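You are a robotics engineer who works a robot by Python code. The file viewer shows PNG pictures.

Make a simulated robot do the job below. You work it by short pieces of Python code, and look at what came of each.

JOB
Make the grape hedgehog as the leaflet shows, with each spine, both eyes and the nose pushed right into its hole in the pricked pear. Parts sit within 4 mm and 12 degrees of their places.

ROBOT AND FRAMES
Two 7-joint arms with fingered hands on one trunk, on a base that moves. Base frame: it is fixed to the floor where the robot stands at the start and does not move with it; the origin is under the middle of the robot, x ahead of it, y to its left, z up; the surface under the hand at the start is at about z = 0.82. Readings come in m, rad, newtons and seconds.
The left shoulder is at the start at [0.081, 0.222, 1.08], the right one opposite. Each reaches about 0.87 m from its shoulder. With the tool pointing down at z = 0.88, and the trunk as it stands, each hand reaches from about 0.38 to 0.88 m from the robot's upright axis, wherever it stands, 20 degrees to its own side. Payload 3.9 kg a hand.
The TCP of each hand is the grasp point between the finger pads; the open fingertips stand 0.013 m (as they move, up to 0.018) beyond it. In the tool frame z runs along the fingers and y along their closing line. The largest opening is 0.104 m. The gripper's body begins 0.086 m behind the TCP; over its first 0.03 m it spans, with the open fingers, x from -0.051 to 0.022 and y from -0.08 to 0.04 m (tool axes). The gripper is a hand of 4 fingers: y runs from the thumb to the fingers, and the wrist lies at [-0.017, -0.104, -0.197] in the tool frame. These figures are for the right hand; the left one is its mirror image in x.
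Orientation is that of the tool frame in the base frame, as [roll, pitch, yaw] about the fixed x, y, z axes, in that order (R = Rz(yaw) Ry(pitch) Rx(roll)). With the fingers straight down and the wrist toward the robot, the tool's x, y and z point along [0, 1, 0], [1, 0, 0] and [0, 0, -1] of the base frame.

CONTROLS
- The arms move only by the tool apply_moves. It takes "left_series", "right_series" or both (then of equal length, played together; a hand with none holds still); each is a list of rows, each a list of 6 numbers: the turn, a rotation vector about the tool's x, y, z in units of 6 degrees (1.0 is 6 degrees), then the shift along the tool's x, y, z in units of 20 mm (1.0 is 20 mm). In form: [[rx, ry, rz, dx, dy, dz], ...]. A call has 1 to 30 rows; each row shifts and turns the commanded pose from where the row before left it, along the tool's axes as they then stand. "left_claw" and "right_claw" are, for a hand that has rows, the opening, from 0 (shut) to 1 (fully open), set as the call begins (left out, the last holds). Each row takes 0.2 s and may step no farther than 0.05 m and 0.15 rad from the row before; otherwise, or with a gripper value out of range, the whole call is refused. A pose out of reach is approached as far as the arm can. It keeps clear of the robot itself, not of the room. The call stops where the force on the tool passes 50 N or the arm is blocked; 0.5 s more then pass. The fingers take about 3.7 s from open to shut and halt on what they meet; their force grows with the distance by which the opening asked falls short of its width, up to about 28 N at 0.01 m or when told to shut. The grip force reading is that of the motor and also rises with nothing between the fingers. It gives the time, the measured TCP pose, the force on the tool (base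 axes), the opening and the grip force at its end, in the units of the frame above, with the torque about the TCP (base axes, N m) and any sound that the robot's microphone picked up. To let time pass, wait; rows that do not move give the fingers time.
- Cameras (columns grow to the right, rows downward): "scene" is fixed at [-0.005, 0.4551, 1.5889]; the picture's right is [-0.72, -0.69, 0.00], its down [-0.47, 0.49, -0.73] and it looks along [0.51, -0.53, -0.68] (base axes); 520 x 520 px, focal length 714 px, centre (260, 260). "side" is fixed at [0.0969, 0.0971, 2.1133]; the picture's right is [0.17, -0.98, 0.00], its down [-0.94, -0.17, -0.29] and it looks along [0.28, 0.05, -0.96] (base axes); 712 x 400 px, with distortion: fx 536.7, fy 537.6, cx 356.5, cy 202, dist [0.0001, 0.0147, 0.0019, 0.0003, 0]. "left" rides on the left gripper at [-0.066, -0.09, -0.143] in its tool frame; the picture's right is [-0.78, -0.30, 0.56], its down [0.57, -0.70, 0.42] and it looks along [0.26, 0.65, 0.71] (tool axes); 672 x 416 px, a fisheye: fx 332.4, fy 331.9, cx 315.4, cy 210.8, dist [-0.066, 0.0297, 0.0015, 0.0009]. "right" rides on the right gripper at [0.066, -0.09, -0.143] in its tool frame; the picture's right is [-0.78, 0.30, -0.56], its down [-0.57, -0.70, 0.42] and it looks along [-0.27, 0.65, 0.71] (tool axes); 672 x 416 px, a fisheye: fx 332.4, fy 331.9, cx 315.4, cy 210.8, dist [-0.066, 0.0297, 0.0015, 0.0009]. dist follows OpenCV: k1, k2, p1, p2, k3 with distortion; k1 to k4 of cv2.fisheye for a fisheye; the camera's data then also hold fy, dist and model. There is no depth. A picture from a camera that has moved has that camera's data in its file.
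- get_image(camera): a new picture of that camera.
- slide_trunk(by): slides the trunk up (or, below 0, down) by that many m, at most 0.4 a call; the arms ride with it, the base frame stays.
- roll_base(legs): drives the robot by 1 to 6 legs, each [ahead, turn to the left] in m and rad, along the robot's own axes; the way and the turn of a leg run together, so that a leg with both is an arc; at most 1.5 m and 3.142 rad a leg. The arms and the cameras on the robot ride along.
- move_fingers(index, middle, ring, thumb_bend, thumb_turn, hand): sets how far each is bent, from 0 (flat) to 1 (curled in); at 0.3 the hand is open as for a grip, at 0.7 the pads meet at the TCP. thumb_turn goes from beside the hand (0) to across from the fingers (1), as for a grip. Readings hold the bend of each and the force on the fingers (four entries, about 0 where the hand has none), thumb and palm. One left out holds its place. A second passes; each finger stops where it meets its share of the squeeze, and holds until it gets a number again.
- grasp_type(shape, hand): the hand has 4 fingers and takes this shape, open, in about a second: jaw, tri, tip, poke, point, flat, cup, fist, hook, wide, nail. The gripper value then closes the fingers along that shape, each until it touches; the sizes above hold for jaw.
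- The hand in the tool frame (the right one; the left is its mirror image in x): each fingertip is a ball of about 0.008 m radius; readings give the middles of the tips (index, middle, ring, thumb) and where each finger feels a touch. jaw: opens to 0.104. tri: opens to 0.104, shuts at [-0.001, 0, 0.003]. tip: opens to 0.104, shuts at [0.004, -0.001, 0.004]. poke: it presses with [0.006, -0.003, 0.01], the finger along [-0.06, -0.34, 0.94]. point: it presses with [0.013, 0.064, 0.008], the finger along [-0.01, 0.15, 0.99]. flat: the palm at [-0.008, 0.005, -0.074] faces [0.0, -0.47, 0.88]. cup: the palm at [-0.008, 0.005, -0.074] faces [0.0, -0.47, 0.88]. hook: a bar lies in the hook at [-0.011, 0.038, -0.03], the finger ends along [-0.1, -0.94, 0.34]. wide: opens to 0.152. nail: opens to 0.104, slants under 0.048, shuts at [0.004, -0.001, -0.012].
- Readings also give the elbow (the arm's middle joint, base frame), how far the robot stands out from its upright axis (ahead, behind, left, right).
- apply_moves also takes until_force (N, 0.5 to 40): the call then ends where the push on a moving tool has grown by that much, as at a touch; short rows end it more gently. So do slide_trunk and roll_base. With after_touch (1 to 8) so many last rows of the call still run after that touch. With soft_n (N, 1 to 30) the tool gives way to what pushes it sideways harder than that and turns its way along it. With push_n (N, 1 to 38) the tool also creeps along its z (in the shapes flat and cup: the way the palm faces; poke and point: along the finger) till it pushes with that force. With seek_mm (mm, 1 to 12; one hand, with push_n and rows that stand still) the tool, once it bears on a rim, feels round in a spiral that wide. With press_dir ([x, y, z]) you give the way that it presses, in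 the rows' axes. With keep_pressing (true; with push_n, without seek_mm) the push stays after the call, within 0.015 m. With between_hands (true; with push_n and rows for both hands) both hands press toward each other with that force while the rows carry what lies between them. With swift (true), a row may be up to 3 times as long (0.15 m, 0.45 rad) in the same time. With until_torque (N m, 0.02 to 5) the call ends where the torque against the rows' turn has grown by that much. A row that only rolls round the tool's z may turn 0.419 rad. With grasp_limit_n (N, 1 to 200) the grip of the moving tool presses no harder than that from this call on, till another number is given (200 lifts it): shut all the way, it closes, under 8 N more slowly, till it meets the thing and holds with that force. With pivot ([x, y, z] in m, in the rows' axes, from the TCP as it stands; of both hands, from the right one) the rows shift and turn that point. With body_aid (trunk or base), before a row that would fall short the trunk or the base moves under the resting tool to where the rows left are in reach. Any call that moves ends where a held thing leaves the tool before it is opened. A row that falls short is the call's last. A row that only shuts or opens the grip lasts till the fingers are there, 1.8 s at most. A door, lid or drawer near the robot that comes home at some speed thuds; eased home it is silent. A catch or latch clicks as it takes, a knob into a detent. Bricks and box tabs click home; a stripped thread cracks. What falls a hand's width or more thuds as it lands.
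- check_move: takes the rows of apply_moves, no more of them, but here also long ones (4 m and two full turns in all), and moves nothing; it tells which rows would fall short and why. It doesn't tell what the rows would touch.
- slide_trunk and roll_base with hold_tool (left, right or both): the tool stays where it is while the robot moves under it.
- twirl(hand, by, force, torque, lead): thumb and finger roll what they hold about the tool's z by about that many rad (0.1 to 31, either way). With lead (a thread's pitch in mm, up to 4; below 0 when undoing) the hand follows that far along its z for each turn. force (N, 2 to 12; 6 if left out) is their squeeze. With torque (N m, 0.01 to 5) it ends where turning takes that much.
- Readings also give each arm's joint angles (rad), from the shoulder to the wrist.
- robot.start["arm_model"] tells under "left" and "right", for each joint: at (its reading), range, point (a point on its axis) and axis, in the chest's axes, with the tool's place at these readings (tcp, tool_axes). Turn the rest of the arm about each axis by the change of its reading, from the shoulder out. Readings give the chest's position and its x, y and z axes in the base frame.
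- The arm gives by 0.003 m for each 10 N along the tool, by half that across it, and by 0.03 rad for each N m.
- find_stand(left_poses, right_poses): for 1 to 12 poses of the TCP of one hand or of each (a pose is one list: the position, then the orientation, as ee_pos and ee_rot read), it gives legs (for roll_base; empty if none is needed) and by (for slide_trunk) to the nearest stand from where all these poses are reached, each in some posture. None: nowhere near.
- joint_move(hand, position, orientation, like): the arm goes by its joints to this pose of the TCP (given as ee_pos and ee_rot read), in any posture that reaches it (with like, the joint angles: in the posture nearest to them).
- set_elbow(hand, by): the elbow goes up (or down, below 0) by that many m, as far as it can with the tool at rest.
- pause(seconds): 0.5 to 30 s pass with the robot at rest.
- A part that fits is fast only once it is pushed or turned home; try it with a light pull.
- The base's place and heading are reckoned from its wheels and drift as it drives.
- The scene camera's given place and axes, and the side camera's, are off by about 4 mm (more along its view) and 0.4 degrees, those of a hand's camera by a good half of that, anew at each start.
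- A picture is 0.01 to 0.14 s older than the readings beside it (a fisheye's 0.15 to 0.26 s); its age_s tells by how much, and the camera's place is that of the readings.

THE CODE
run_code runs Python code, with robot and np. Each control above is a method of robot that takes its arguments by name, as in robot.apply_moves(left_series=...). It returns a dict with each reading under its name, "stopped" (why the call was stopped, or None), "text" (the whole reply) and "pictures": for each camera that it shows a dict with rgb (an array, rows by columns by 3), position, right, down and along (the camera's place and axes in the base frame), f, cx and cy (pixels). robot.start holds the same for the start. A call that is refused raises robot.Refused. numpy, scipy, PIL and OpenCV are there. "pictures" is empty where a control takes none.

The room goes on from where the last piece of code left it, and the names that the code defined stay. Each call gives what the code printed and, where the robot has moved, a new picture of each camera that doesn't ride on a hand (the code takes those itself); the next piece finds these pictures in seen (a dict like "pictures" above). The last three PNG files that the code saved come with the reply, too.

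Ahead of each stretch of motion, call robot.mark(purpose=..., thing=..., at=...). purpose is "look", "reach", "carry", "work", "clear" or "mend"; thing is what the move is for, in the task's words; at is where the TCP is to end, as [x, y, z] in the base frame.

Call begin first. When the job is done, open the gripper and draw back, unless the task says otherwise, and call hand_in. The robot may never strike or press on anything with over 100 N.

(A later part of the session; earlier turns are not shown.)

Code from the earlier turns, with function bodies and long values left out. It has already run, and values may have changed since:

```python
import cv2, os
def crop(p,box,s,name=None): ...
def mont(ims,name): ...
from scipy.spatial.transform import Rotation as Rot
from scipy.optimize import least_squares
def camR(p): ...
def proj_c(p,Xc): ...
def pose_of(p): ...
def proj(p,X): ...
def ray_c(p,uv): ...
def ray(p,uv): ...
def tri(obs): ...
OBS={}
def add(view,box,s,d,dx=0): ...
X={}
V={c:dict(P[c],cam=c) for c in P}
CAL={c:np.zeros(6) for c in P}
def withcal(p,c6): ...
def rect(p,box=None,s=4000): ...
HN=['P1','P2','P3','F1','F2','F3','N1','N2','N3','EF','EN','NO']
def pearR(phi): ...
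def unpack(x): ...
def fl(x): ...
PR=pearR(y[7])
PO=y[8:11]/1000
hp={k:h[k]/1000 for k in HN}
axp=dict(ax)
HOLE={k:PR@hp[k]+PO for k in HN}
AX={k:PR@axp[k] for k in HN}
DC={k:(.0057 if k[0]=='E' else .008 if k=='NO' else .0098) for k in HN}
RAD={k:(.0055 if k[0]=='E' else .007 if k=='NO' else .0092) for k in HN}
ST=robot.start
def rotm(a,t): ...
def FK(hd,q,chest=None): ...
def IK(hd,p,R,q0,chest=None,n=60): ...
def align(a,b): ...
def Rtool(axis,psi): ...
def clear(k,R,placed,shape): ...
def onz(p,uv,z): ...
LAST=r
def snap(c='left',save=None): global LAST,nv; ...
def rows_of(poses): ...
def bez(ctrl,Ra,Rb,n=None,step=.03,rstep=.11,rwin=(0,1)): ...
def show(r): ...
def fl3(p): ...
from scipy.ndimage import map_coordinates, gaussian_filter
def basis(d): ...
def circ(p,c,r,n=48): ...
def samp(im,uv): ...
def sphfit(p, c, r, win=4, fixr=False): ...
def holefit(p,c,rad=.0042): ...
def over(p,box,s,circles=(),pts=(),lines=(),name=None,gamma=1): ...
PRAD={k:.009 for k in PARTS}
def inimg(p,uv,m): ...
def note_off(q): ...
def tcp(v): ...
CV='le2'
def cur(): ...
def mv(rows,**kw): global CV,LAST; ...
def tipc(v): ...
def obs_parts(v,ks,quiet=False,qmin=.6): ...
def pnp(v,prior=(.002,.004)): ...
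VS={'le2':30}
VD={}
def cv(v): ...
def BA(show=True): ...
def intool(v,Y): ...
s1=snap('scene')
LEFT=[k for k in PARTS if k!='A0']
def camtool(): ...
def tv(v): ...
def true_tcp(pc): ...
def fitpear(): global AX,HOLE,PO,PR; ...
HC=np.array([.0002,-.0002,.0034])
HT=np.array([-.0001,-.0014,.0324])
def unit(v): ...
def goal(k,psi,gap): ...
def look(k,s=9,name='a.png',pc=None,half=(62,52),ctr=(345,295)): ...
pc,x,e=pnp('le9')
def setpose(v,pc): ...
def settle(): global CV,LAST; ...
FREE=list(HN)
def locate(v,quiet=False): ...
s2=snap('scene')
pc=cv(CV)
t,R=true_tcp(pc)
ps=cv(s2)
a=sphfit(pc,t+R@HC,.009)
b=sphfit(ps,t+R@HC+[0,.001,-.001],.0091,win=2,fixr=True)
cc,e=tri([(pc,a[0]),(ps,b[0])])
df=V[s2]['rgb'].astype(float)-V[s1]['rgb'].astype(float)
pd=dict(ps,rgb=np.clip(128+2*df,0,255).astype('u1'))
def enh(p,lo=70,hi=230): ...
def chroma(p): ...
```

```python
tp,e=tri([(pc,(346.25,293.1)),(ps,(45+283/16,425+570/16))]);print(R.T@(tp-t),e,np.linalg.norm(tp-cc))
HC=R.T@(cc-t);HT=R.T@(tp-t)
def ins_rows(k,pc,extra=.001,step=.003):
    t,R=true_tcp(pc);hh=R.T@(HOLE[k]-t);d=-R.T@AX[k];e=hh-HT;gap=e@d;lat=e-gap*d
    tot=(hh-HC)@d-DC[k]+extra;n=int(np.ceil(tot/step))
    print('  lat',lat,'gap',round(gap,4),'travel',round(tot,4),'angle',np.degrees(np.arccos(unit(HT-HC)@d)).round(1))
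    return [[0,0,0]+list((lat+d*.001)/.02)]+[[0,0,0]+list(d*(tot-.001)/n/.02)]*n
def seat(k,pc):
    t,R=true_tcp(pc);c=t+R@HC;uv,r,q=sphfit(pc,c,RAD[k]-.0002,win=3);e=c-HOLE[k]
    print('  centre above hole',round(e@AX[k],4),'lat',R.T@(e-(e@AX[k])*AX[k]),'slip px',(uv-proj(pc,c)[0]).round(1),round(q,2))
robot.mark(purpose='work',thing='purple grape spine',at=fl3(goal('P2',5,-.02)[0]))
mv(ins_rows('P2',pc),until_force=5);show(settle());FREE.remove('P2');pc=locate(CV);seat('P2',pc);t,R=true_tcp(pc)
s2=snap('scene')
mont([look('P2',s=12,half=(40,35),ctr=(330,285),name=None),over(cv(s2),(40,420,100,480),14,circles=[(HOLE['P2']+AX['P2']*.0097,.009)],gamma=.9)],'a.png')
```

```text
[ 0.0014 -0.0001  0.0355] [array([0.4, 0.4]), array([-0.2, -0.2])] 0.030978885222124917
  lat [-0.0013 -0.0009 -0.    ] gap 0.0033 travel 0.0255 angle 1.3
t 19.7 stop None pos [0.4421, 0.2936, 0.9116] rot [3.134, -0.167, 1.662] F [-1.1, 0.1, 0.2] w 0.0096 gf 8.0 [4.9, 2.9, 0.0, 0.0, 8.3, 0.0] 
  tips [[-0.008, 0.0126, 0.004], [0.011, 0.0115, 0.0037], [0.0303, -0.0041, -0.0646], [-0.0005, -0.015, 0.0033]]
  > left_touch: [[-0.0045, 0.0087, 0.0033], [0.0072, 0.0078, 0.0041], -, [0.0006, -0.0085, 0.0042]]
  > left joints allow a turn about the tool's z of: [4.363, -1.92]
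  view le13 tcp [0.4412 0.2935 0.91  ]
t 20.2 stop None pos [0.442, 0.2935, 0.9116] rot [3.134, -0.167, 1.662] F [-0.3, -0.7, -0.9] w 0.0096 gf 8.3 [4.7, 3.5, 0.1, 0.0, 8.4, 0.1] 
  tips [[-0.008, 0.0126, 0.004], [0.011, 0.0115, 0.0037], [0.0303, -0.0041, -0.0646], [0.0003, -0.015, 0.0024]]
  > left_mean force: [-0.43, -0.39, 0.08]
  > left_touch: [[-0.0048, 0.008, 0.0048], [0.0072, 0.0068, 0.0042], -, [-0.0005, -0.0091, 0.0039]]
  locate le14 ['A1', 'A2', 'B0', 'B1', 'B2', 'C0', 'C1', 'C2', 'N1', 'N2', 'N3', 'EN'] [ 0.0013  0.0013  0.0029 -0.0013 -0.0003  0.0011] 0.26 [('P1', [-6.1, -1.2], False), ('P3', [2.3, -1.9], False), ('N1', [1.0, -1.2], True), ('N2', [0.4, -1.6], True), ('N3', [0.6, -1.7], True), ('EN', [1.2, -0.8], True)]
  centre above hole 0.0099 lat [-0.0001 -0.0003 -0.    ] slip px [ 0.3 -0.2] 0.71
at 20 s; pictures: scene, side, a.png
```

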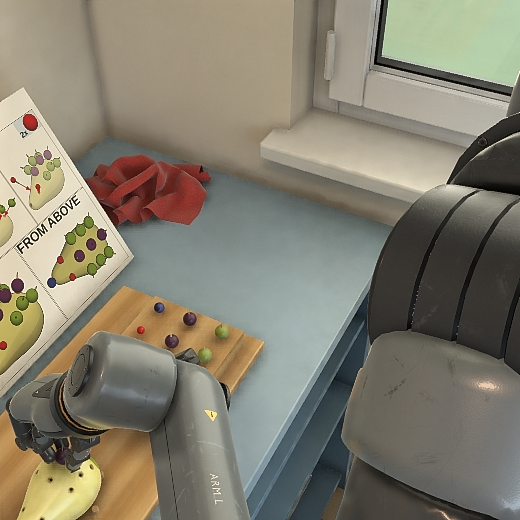

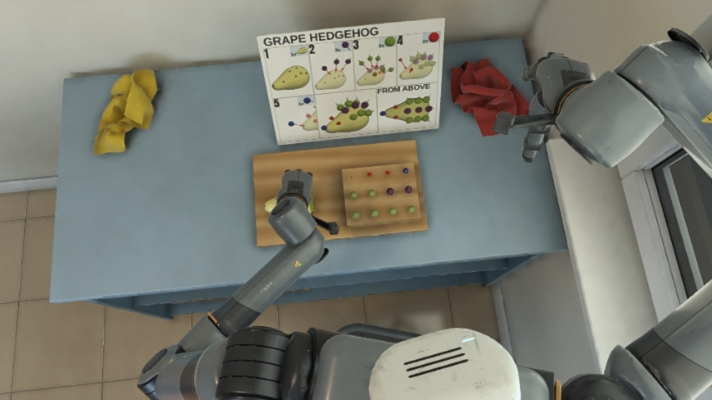

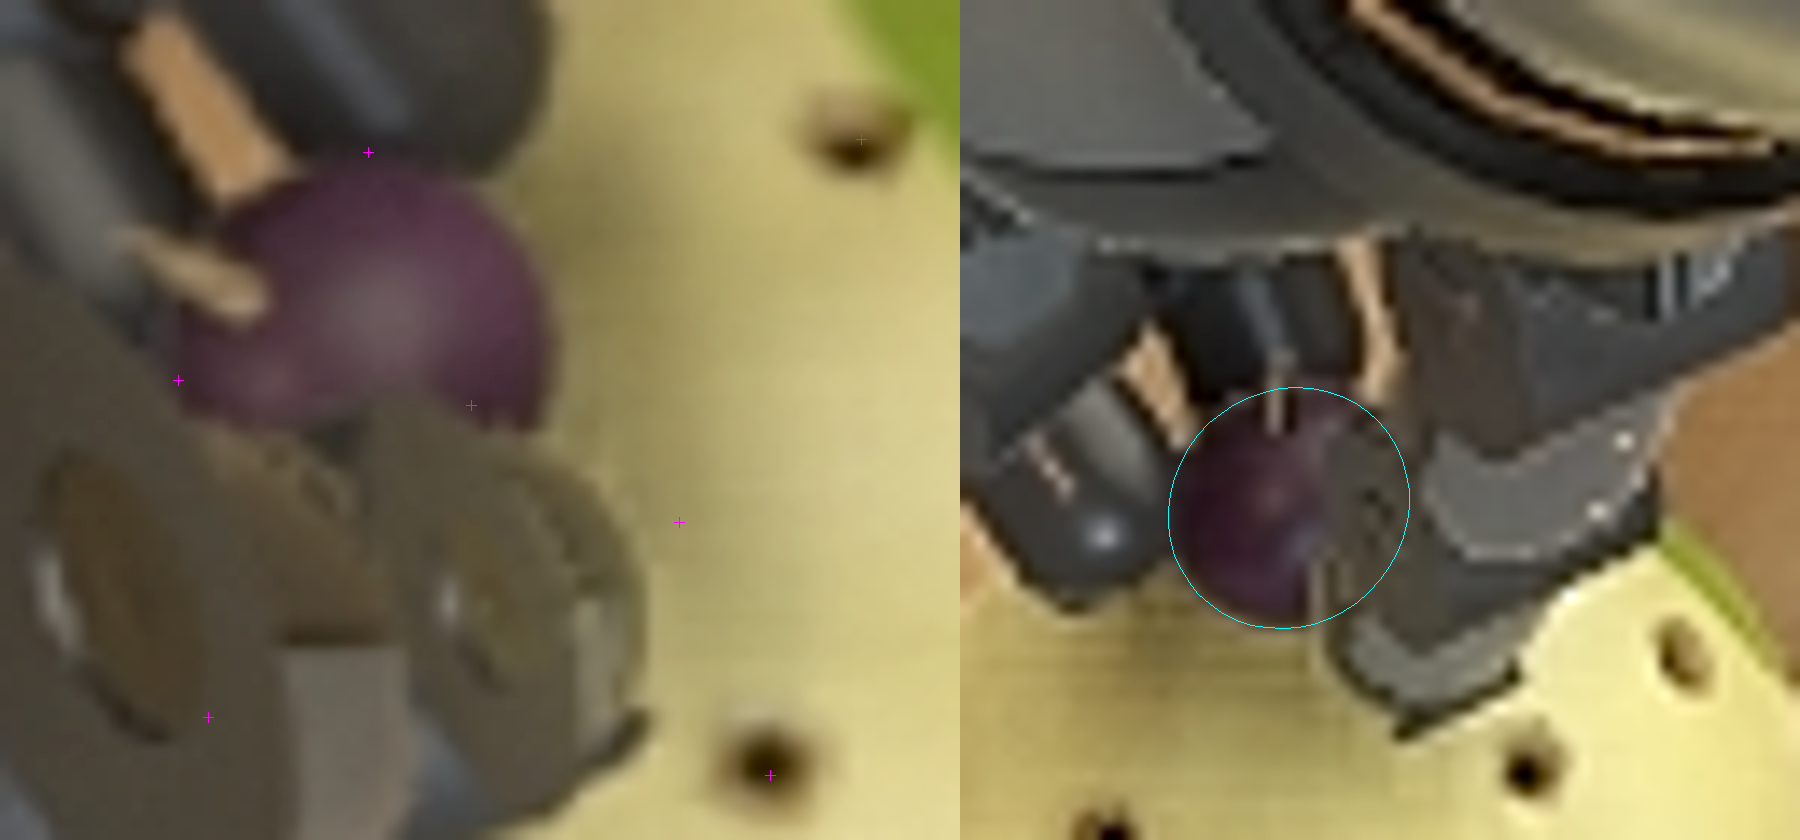

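```python
for k in['N1','N2','N3','EN']: OBS[CV].pop(k)
d=-R.T@AX['P2'];t0_=t
mv([[0,0,0]+list(d*.001/.02)]*5,until_force=5);show(settle());pc=locate(CV);seat('P2',pc);t,R=true_tcp(pc);print(R.T@(t-t0_))
s2=snap('scene')
mont([look('P2',s=12,half=(40,35),ctr=(330,285),name=None),over(cv(s2),(40,420,100,480),14,circles=[(HOLE['P2']+AX['P2']*.0097,.009)],gamma=.9)],'a.png')
```

```text
t 21.4 stop None pos [0.4388, 0.2934, 0.9081] rot [3.132, -0.169, 1.662] F [-0.9, -0.5, 3.7] w 0.0106 gf 8.0 [4.9, 3.5, 0.0, 0.0, 8.0, 0.1] 
  tips [[-0.008, 0.0126, 0.004], [0.0099, 0.011, 0.0044], [0.0303, -0.0041, -0.0646], [0.0003, -0.015, 0.0024]]
  > left_touch: [[-0.0053, 0.0083, 0.0042], [0.0066, 0.0071, 0.0036], -, [0.0004, -0.0088, 0.0029]]
  > left joints allow a turn about the tool's z of: [4.363, -1.92]
  view le16 tcp [0.4397 0.2945 0.9072]
t 21.9 stop None pos [0.4393, 0.294, 0.9062] rot [3.132, -0.169, 1.662] F [0.0, -0.7, 2.9] w 0.01 gf 7.7 [5.0, 3.7, 0.0, 0.1, 8.2, 0.0] 
  tips [[-0.008, 0.0126, 0.004], [0.0099, 0.011, 0.0044], [0.0303, -0.0041, -0.0646], [0.0003, -0.015, 0.0024]]
  > left_mean force: [-0.32, 0.11, 3.95]
  > left_touch: [[-0.0049, 0.0082, 0.0032], [0.0069, 0.0069, 0.0038], -, [-0.001, -0.0089, 0.0019]]
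  locate le17 ['A1', 'A2', 'B0', 'B1', 'B2', 'C0', 'C1', 'C2', 'N1', 'N2', 'N3', 'EN'] [ 0.0008  0.0038  0.0007  0.0003 -0.0009  0.002 ] 0.2 [('P1', [-3.5, 1.6], False), ('P3', [3.7, -1.2], False), ('N1', [2.2, -0.8], True), ('N2', [1.9, -1.0], True), ('N3', [1.5, -1.1], True), ('EN', [1.9, -0.5], True)]
  centre above hole 0.0074 lat [-0.0001 -0.     -0.    ] slip px [-0.7 -0.3] 0.75
[-0.0001  0.0002  0.0026]
at 22 s; pictures: scene, side, a.png
```

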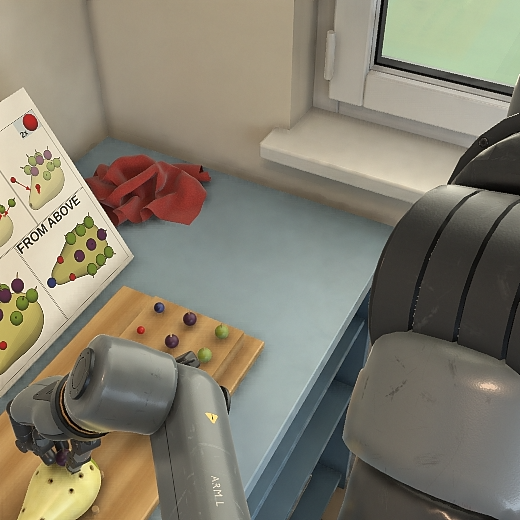

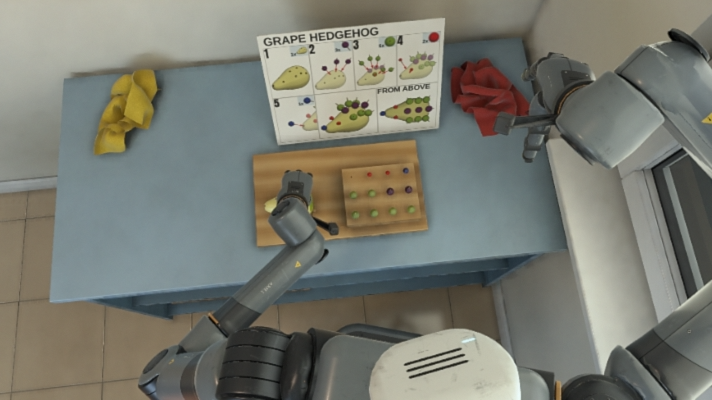

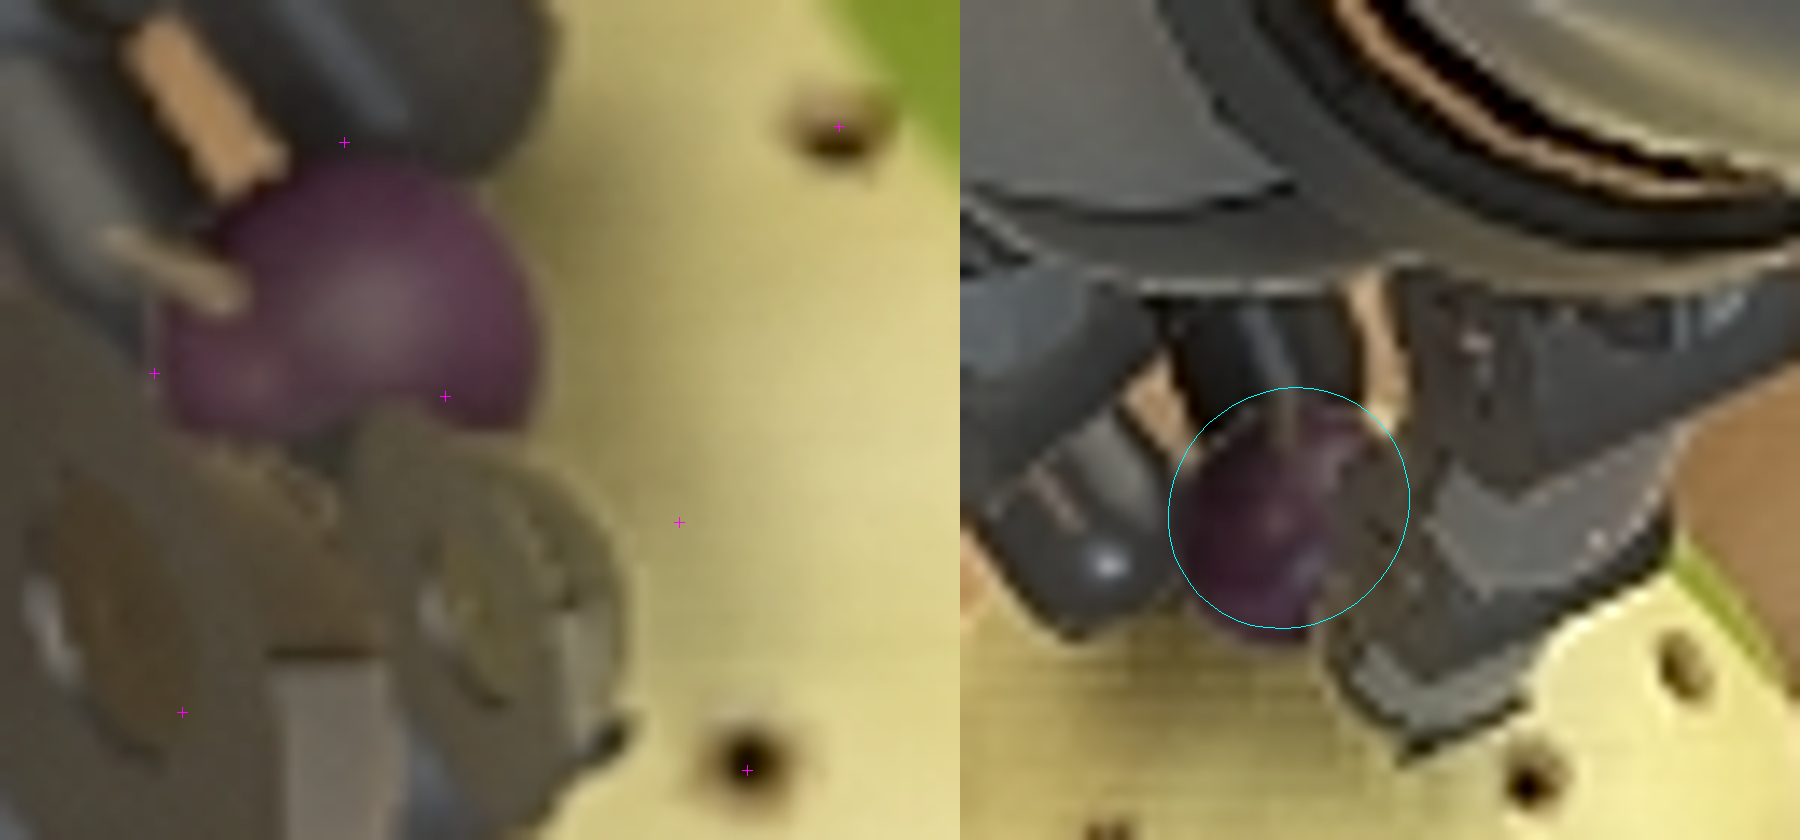

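```python
for k in['N1','N2','N3','EN']: OBS[CV].pop(k)
t0_=t;sprev=s2
mv([[0,0,0]+list(-d*.0016/.02)]*4);show(settle());pc=locate(CV);seat('P2',pc);t,R=true_tcp(pc);print(R.T@(t-t0_))
s2=snap('scene')
for v in (s1,sprev,s2): print([(holefit(cv(v),X[k])[0]-proj(cv(v),X[k])[0]).round(2) for k in['P1','N1','N2','N3']])
mont([look('P2',s=12,half=(40,35),ctr=(330,285),name=None),over(cv(s2),(40,420,100,480),14,circles=[(HOLE['P2']+AX['P2']*.0097,.009)],gamma=.9)],'a.png')
```

```text
t 23.0 stop None pos [0.4401, 0.2922, 0.9113] rot [3.134, -0.167, 1.662] F [-0.9, 0.3, -0.7] w 0.0099 gf 7.8 [4.7, 3.3, 0.0, 0.1, 7.4, 0.0] 
  tips [[-0.008, 0.0126, 0.004], [0.0099, 0.011, 0.0044], [0.0303, -0.0041, -0.0646], [0.0003, -0.015, 0.0024]]
  > left_touch: [[-0.005, 0.0083, 0.0032], [0.007, 0.0071, 0.0046], -, [-0.0006, -0.0094, 0.0037]]
  > left joints allow a turn about the tool's z of: [4.363, -1.92]
  view le19 tcp [0.4407 0.2934 0.9115]
t 23.5 stop None pos [0.4402, 0.2922, 0.9114] rot [3.134, -0.167, 1.662] F [-0.5, 1.0, 0.1] w 0.0099 gf 8.1 [4.8, 3.2, 0.0, 0.1, 7.7, 0.0] 
  tips [[-0.008, 0.0126, 0.004], [0.0099, 0.011, 0.0044], [0.0303, -0.0041, -0.0646], [0.0003, -0.015, 0.0024]]
  > left_mean force: [-0.13, -0.19, -0.29]
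  > left_touch: [[-0.0053, 0.0078, 0.0038], [0.0067, 0.0078, 0.0034], -, [0.0002, -0.0088, 0.0039]]
  locate le20 ['A1', 'A2', 'B0', 'B1', 'B2', 'C0', 'C1', 'C2', 'N1', 'N2', 'N3', 'EN'] [-0.0005  0.0014  0.0034 -0.0007 -0.0008  0.0004] 0.17 [('P1', [-8.2, -1.3], False), ('P3', [2.4, -1.7], False), ('N1', [0.4, -1.1], True), ('N2', [0.1, -1.4], True), ('N3', [0.4, -1.3], True), ('EN', [0.3, -1.1], True)]
  centre above hole 0.0108 lat [-0.0006 -0.0002 -0.    ] slip px [-0.4 -0. ] 0.69
[-0.0005 -0.0001 -0.0035]
[array([0.06, 0.06]), array([-0.06, -0.02]), array([ 0.01, -0.02]), array([0.08, 0.05])]
[array([0.35, 0.63]), array([0.08, 0.41]), array([-0.08,  0.11]), array([-0.  ,  0.15])]
[array([ 0.21, -0.62]), array([-0.12, -0.48]), array([-0.04, -0.63]), array([ 0.08, -0.49])]
at 24 s; pictures: scene, side, a.png
```

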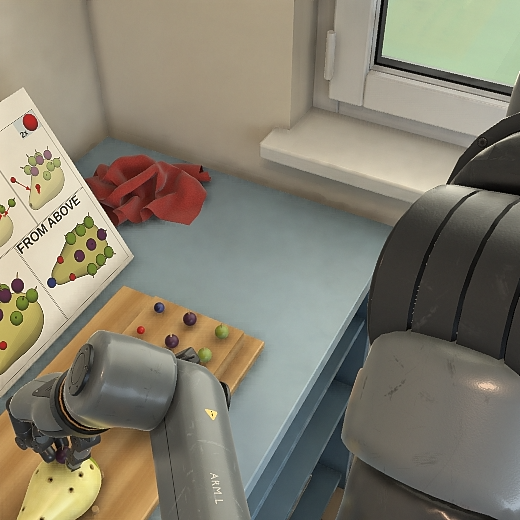

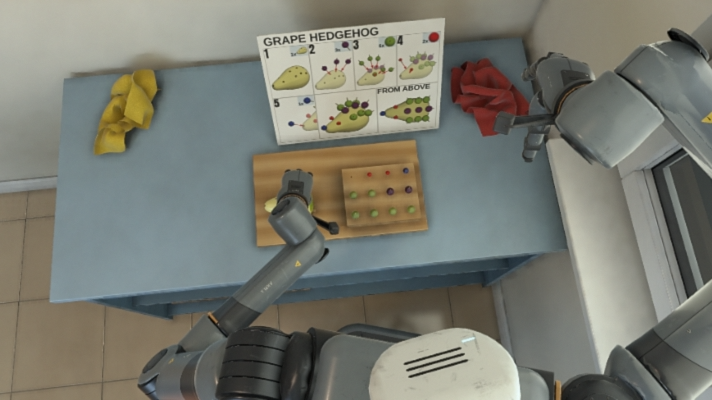

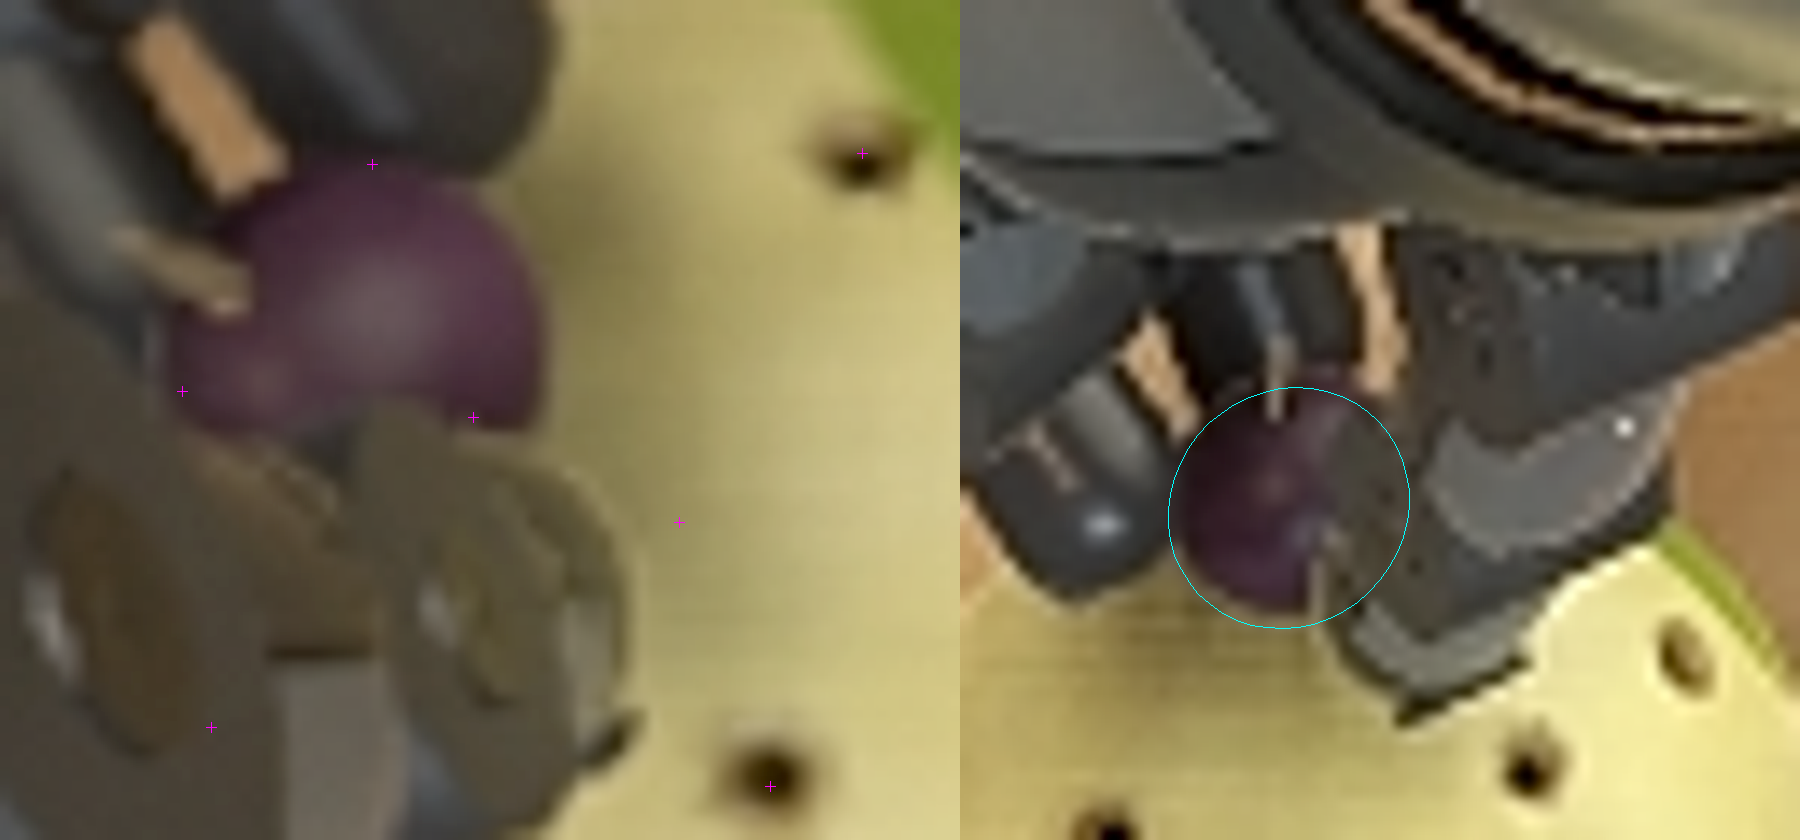

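```python
for k in['N1','N2','N3','EN']: OBS[CV].pop(k)
t0_=t;sprev=s2
mv([[0,0,0]+list(-d*.0016/.02)]*2);show(settle());pc=locate(CV);seat('P2',pc);t,R=true_tcp(pc);print(R.T@(t-t0_))
s2=snap('scene')
for v in (sprev,s2): print([(holefit(cv(v),X[k])[0]-proj(cv(v),X[k])[0]).round(2) for k in['P1','N1','N2','N3']])
mont([look('P2',s=12,half=(40,35),ctr=(330,285),name=None),over(cv(s2),(40,420,100,480),14,circles=[(HOLE['P2']+AX['P2']*.0097,.009)],gamma=.9)],'a.png')
```

```text
t 24.4 stop None pos [0.4402, 0.2917, 0.9147] rot [3.134, -0.167, 1.662] F [0.2, 0.2, 0.1] w 0.0099 gf 8.4 [4.7, 3.5, 0.0, 0.0, 7.4, 0.0] 
  tips [[-0.008, 0.0126, 0.004], [0.0099, 0.011, 0.0044], [0.0303, -0.0041, -0.0646], [0.0003, -0.015, 0.0024]]
  > left_touch: [[-0.0044, 0.008, 0.0041], [0.0067, 0.0069, 0.0045], -, [0.0001, -0.0091, 0.0044]]
  > left joints allow a turn about the tool's z of: [4.363, -1.92]
  view le22 tcp [0.4406 0.2929 0.9155]
t 24.9 stop None pos [0.4403, 0.2918, 0.9147] rot [3.134, -0.167, 1.662] F [-0.4, 0.1, 0.5] w 0.0099 gf 8.0 [4.6, 3.4, 0.0, 0.1, 7.6, 0.0] 
  tips [[-0.008, 0.0126, 0.004], [0.0099, 0.011, 0.0044], [0.0303, -0.0041, -0.0646], [0.0003, -0.015, 0.0024]]
  > left_mean force: [-0.31, 0.65, 0.17]
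  > left_touch: [[-0.0051, 0.0081, 0.0036], [0.0072, 0.0071, 0.0044], -, [0.0003, -0.009, 0.0038]]
  locate le23 ['A1', 'A2', 'B0', 'B1', 'B2', 'C0', 'C1', 'C2', 'C3', 'N1', 'N2', 'N3', 'EN'] [ 0.0011  0.0008  0.0025 -0.0008 -0.0014 -0.0005] 0.43 [('P1', [-10.4, -2.9], False), ('P3', [2.4, -2.1], False), ('N1', [0.7, -1.4], True), ('N2', [0.5, -1.5], True), ('N3', [0.6, -1.8], True), ('EN', [0.6, -1.2], True)]
  centre above hole 0.0141 lat [-0.001  -0.0003 -0.    ] slip px [-0.4  0.2] 0.76
[-0.0004  0.     -0.0033]
[array([ 0.21, -0.62]), array([-0.12, -0.48]), array([-0.04, -0.63]), array([ 0.08, -0.49])]
[array([ 0.19, -0.89]), array([-0.03, -0.91]), array([ 0.03, -0.86]), array([ 0.11, -0.8 ])]
at 25 s; pictures: scene, side, a.png
```

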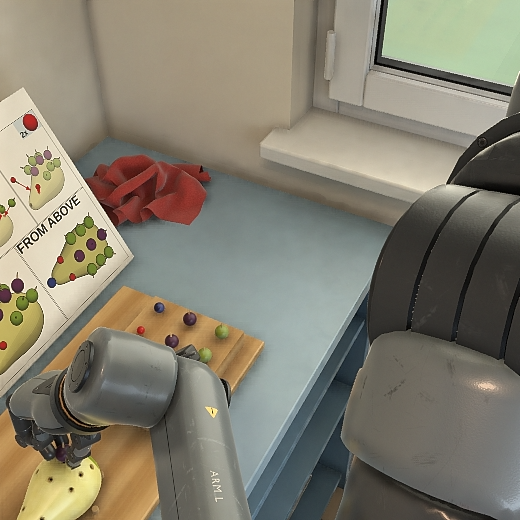

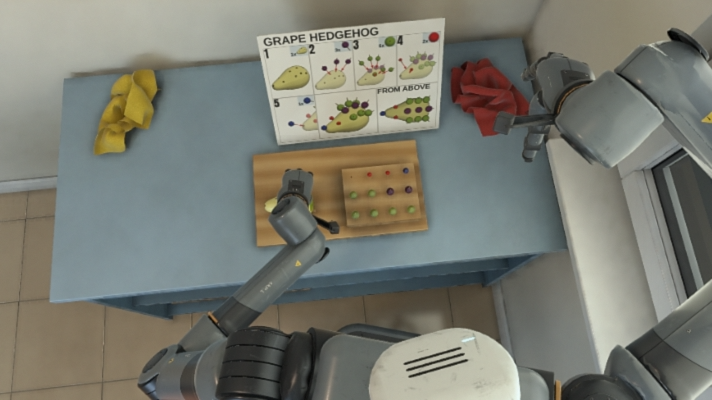

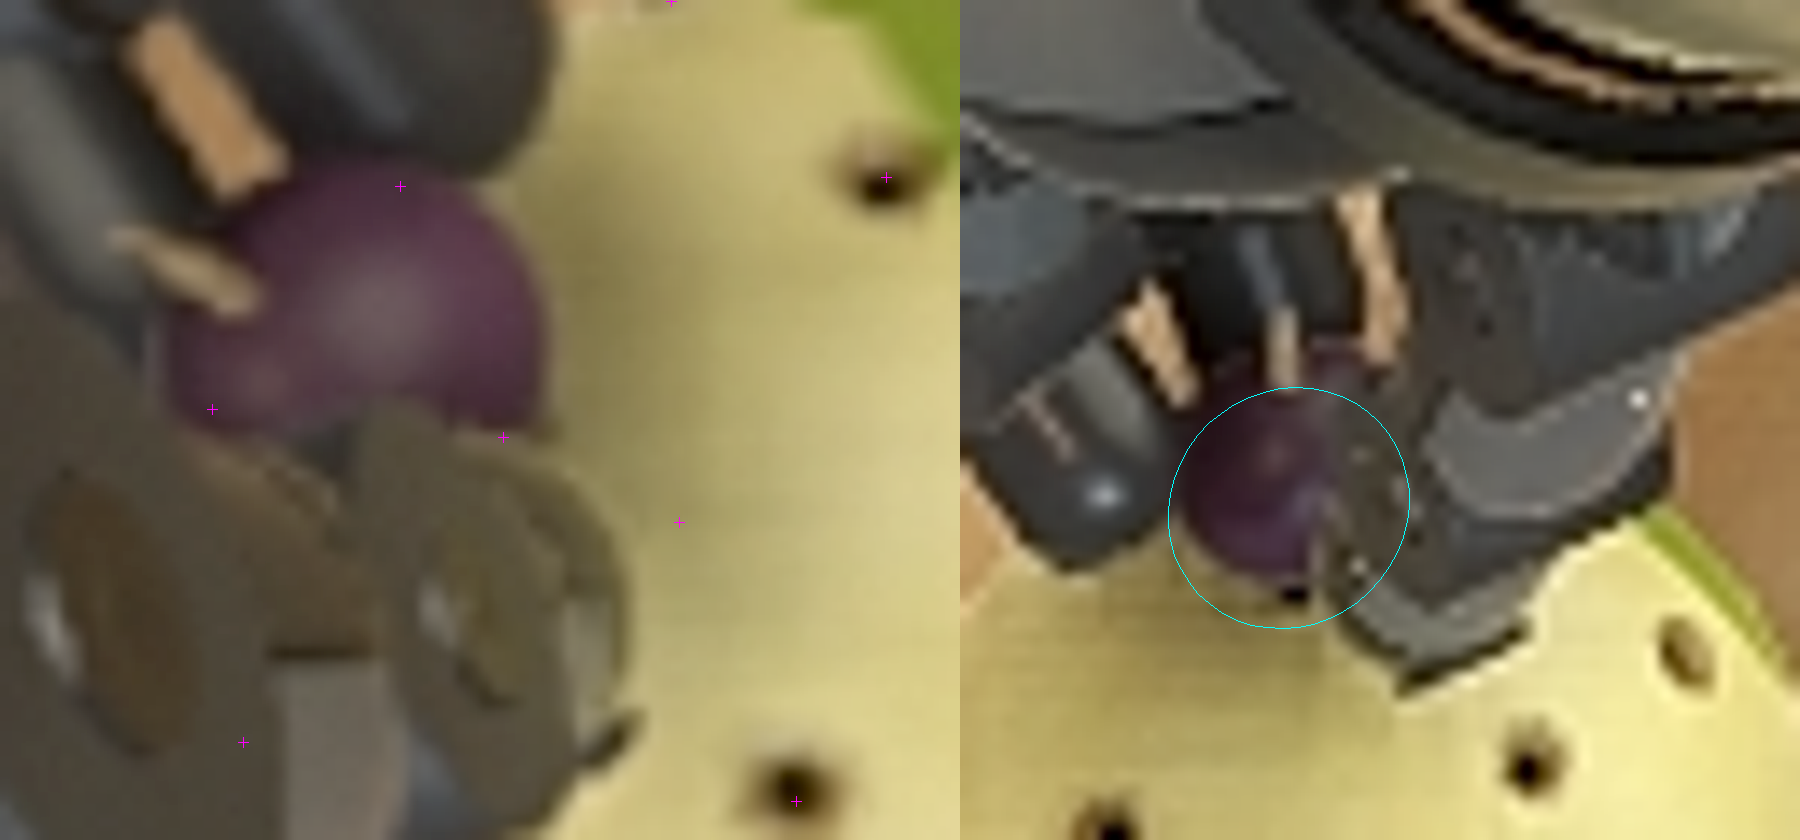

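```python
for k in['N1','N2','N3','EN']: OBS[CV].pop(k)
HL={k:PR.T@(X[k]-PO) for k in HN}   # dark-spot places in the pear frame
PR0,PO0=PR.copy(),PO.copy()
def locate(v,quiet=True):
    obs_parts(v,LEFT,quiet=True);VD.pop(v,None)
    if len(OBS.get(v,{}))>=1:
        pc,x,e=pnp(v,(.001,.002));setpose(v,pc)
        if not quiet: print('  locate',v,list(OBS[v]),x,round(e,2))
    return cv(v)
def holes_in(p,tol=3):
    o={}
    for k in FREE:
        Y=PR@HL[k]+PO;u0=proj(p,Y)[0]
        if inimg(p,u0,6) and unit(p['tc']-Y)@AX[k]>.4:
            uv,q=holefit(p,Y);ring=samp(p['rgb'].astype(float),circ(p,Y,.0045,16)+uv-u0)
            if q>.3 and np.linalg.norm(uv-u0)<tol and ring[:,0].min()>.75*np.median(ring[:,0]) and np.median(ring[:,0])>120 and np.median(ring[:,2])<.85*np.median(ring[:,0]): o[k]=uv
    return o
def pearfit(ps,sig=(.02,.001)):
    ob=[(p,holes_in(p)) for p in ps];c0=PO0-[0,0,.05]
    def mk(x): Q=Rot.from_rotvec(x[:3]).as_matrix();return Q@PR0,Q@(PO0-c0)+c0+x[3:]
    def f(x):
        Q,O=mk(x);return np.concatenate([(proj(p,Q@HL[k]+O)[0]-uv)/(.3 if p['cam']=='left' else .15) for p,o in ob for k,uv in o.items()]+[x[:3]/sig[0],x[3:]/sig[1]])
    s=least_squares(f,np.zeros(6),x_scale=.001,loss='soft_l1');return mk(s.x)+(s.x,[list(o) for p,o in ob])
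def depth(k,vl,vs):
    pc=locate(vl);ps=cv(vs);t,R=true_tcp(pc);Q,O,x,used=pearfit([pc,ps])
    a=sphfit(pc,t+R@HC,.009,win=3);b=sphfit(ps,t+R@HC,.0091,win=2,fixr=True);cc,e=tri([(pc,a[0]),(ps,b[0])])
    e=Q.T@(cc-O)-hp[k];e2=Q.T@(t+R@HC-O)-hp[k];print('  ',vl,'depth',round(e@axp[k]*1000,1),'hand',round(e2@axp[k]*1000,1),'lat',((e-(e@axp[k])*axp[k])*1000).round(1),'pear',x)
for a,b in[('le11','sc12'),('le14','sc15'),('le17','sc18'),('le20','sc21'),('le23','sc24')]: depth('P2',a,b)
def mv(rows,**kw):
    global LAST
    r=robot.apply_moves(left_series=rows,**kw);LAST=r;brief(r);return r
def brief(r):
    known=set(ST.keys())|{'left_touch','left_mean force'}
    print('t',r['time_s'],'pos',r['left_ee_pos'],'F',r.get('left_mean force',r['left_force']),'w',r['left_grip_width'],r['left_finger forces'],[l for l in r['text'].split('\n') if l.split(':')[0] not in known and not l.startswith('right') and 'joints allow' not in l])
mv([[0,0,0]+list(d*.0025/.02)]*4);brief(settle());s2=snap('scene');depth('P2',CV,s2)
mv([[0,0,0]+list(d*.0012/.02)]*3,until_force=6);brief(settle());s2=snap('scene');depth('P2',CV,s2)
mont([look('P2',s=12,half=(40,35),ctr=(330,285),name=None),over(cv(s2),(40,420,100,480),14,circles=[(HOLE['P2']+AX['P2']*.0097,.009)],gamma=.9)],'a.png');print(LAST['left_touch'])
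```

```text
le11 depth 34.4 hand 34.4 lat [-0.4  0.8  0.1] pear [-0.0011  0.0004  0.0003 -0.     -0.     -0.    ]
   le14 depth 9.5 hand 9.4 lat [ 0.2 -0.4 -0. ] pear [-0.0058  0.0018  0.0058  0.0007 -0.0006 -0.0004]
   le17 depth 8.7 hand 7.8 lat [ 0.3 -0.6 -0. ] pear [ 0.0002 -0.0015  0.0083  0.0008 -0.     -0.0018]
   le20 depth 10.8 hand 10.4 lat [ 0.3 -0.6 -0. ] pear [-0.0009  0.0026 -0.0022  0.0005 -0.0005 -0.0001]
   le23 depth 13.7 hand 12.9 lat [ 0.5 -0.3 -0.1] pear [ 0.0031 -0.0135 -0.0024  0.0011 -0.0005  0.0006]
t 26.0 pos [0.4406, 0.2945, 0.9091] F [-0.6, -0.2, 3.4] w 0.01 [5.1, 3.5, 0.1, 0.0, 8.2, 0.0] []
t 26.5 pos [0.4405, 0.2946, 0.9088] F [0.3, -0.09, 3.17] w 0.01 [5.1, 3.6, 0.0, 0.1, 8.0, 0.0] []
   le25 depth 8.6 hand 7.7 lat [ 0.1 -0.4 -0. ] pear [-0.0009 -0.0027  0.0019  0.0007 -0.0003 -0.0015]
t 27.2 pos [0.4389, 0.2939, 0.9049] F [0.7, 0.0, 4.7] w 0.01 [5.0, 4.0, 0.0, 0.0, 8.6, 0.0] []
t 27.7 pos [0.439, 0.2939, 0.9047] F [-0.56, 0.35, 5.63] w 0.01 [4.9, 4.0, 0.0, 0.0, 8.5, 0.0] []
   le27 depth 5.9 hand 4.9 lat [ 1.3  1.7 -0.2] pear [ 0.0284 -0.0161 -0.0022  0.      0.0012  0.0001]
[[-0.0049, 0.0078, 0.0038], [0.0064, 0.0068, 0.0043], None, [0.0005, -0.0087, 0.0033]]
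at 28 s; pictures: scene, side, a.png
```

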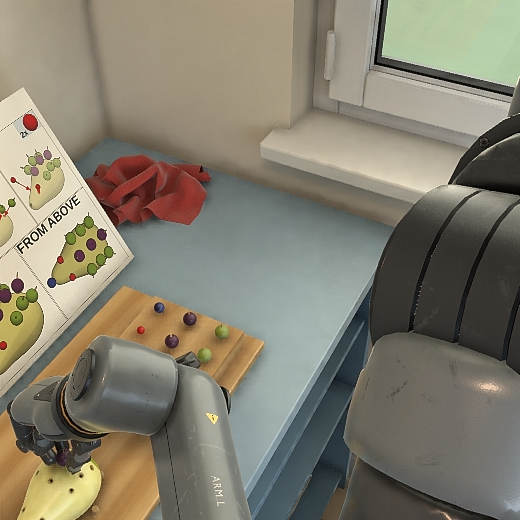

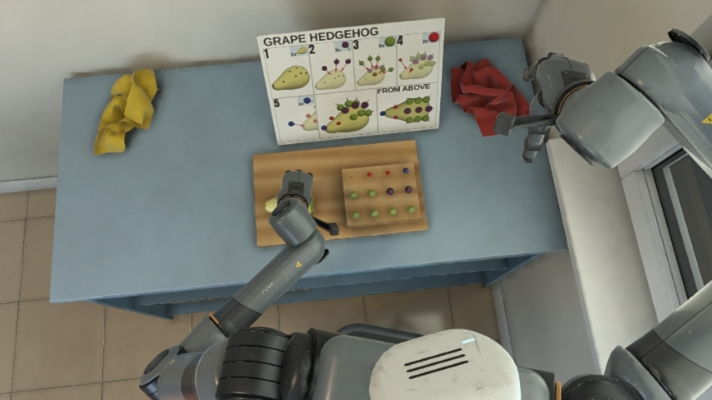

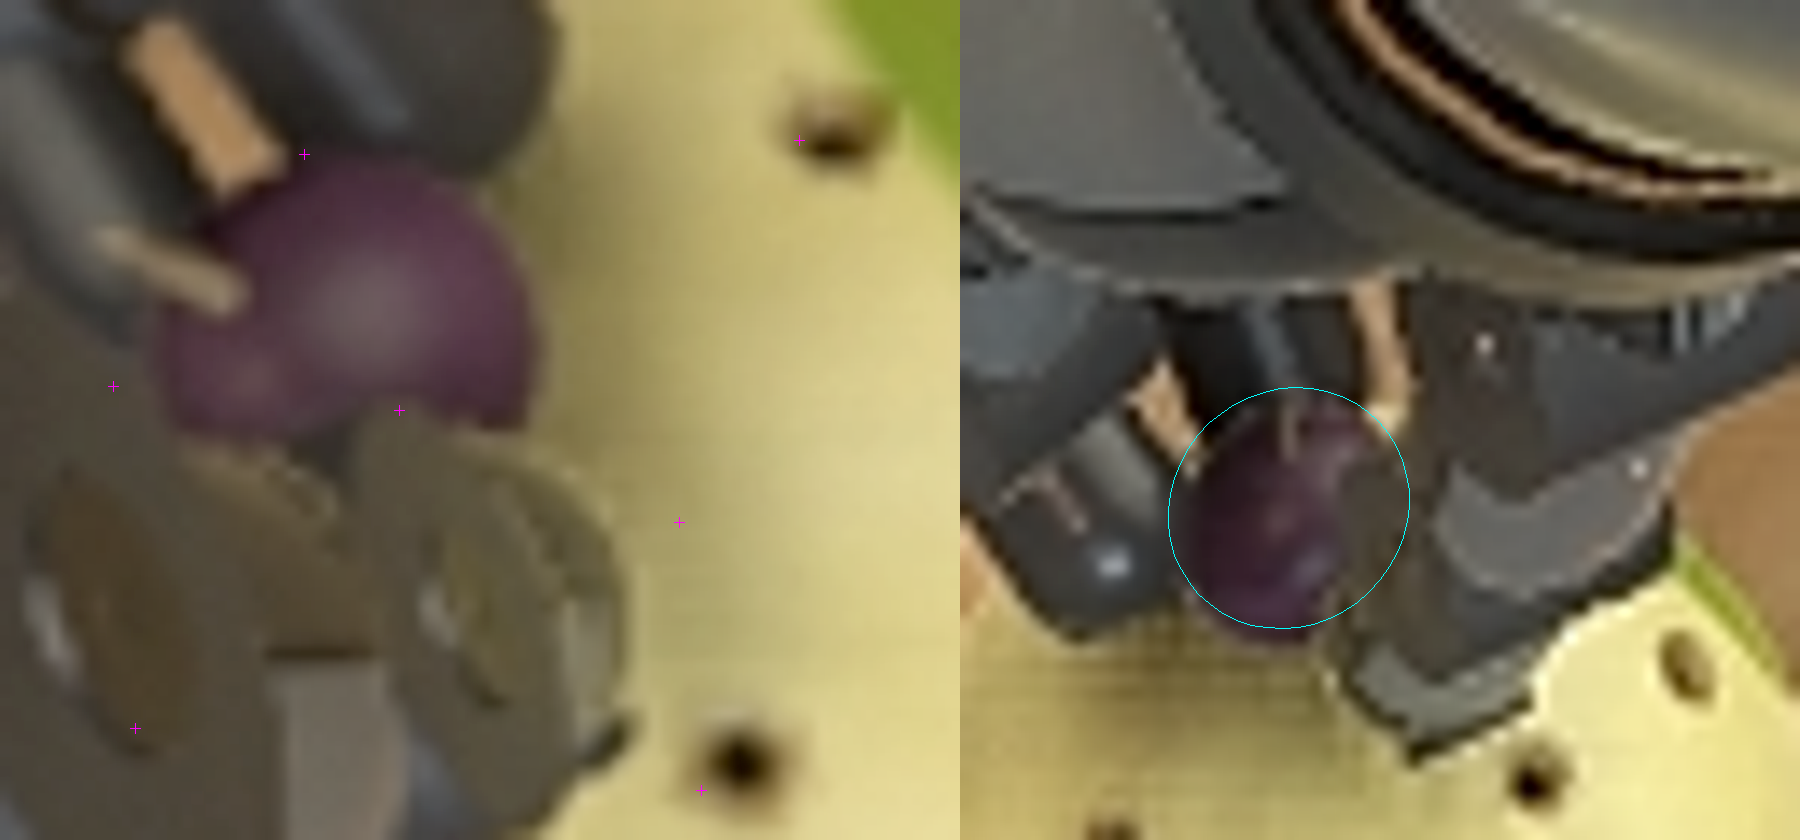

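```python
def locate(v,quiet=True):
    VD.pop(v,None);OBS.pop(v,None)
    for win in(8,3):
        p=cv(v);o={}
        for k in LEFT:
            if inimg(p,proj(p,X[k])[0],18):
                uv,r,q=sphfit(p,X[k],PRAD[k],win=min(win,.75*PRAD[k]*332/np.linalg.norm(X[k]-p['tc'])))
                if q>.7 and abs(r/PRAD[k]-1)<.1: o[k]=uv
        if o:
            OBS[v]=o;VD.pop(v,None);pc,x,e=pnp(v,(.001,.002));setpose(v,pc)
    if not quiet and v in OBS: print('  locate',v,list(OBS[v]),x,round(e,2))
    return cv(v)
locate(CV,False);depth('P2',CV,s2)
def settle(s=.5):
    global LAST,CV
    r=robot.pause(seconds=s);LAST=r;CV=snap('left');note_off(V[CV]);VS[CV]=4;return r
mv([[0,0,0]+list(d*.0012/.02)]*5,until_force=4.5);brief(settle(1));s2=snap('scene');depth('P2',CV,s2);print(LAST['left_touch'])
mont([look('P2',s=12,half=(40,35),ctr=(330,285),name=None),over(cv(s2),(40,420,100,480),14,circles=[(HOLE['P2']+AX['P2']*.0097,.009)],gamma=.9)],'a.png')
```

```text
locate le27 ['A1', 'A2', 'B0', 'B1', 'B2', 'C0', 'C1', 'C2'] [-0.0009  0.0006  0.0009  0.0008 -0.0002 -0.    ] 0.07
   le27 depth 5.9 hand 4.9 lat [ 1.3  1.7 -0.2] pear [ 0.0284 -0.0161 -0.0022  0.      0.0012  0.0001]
t 29.1 pos [0.4408, 0.2942, 0.907] F [-0.1, 0.0, 4.6] w 0.01 [5.1, 3.8, 0.1, 0.0, 8.3, 0.1] ["stopped in row 4 (left hand): the force on the tool changed by as much as was asked; the commanded pose now lies on the row's line, as far along as the tool got"]
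t 30.1 pos [0.4404, 0.2944, 0.9071] F [0.13, 0.06, 4.01] w 0.01 [5.2, 3.8, 0.1, 0.0, 8.2, 0.0] []
   le29 depth 5.6 hand 4.4 lat [ 1.5  1.7 -0.2] pear [ 0.0121 -0.0267 -0.0087  0.001   0.0002  0.0009]
[[-0.0049, 0.0081, 0.0038], [0.0071, 0.0071, 0.0039], None, [-0.0001, -0.0087, 0.0032]]
at 30 s; pictures: scene, side, a.png
```

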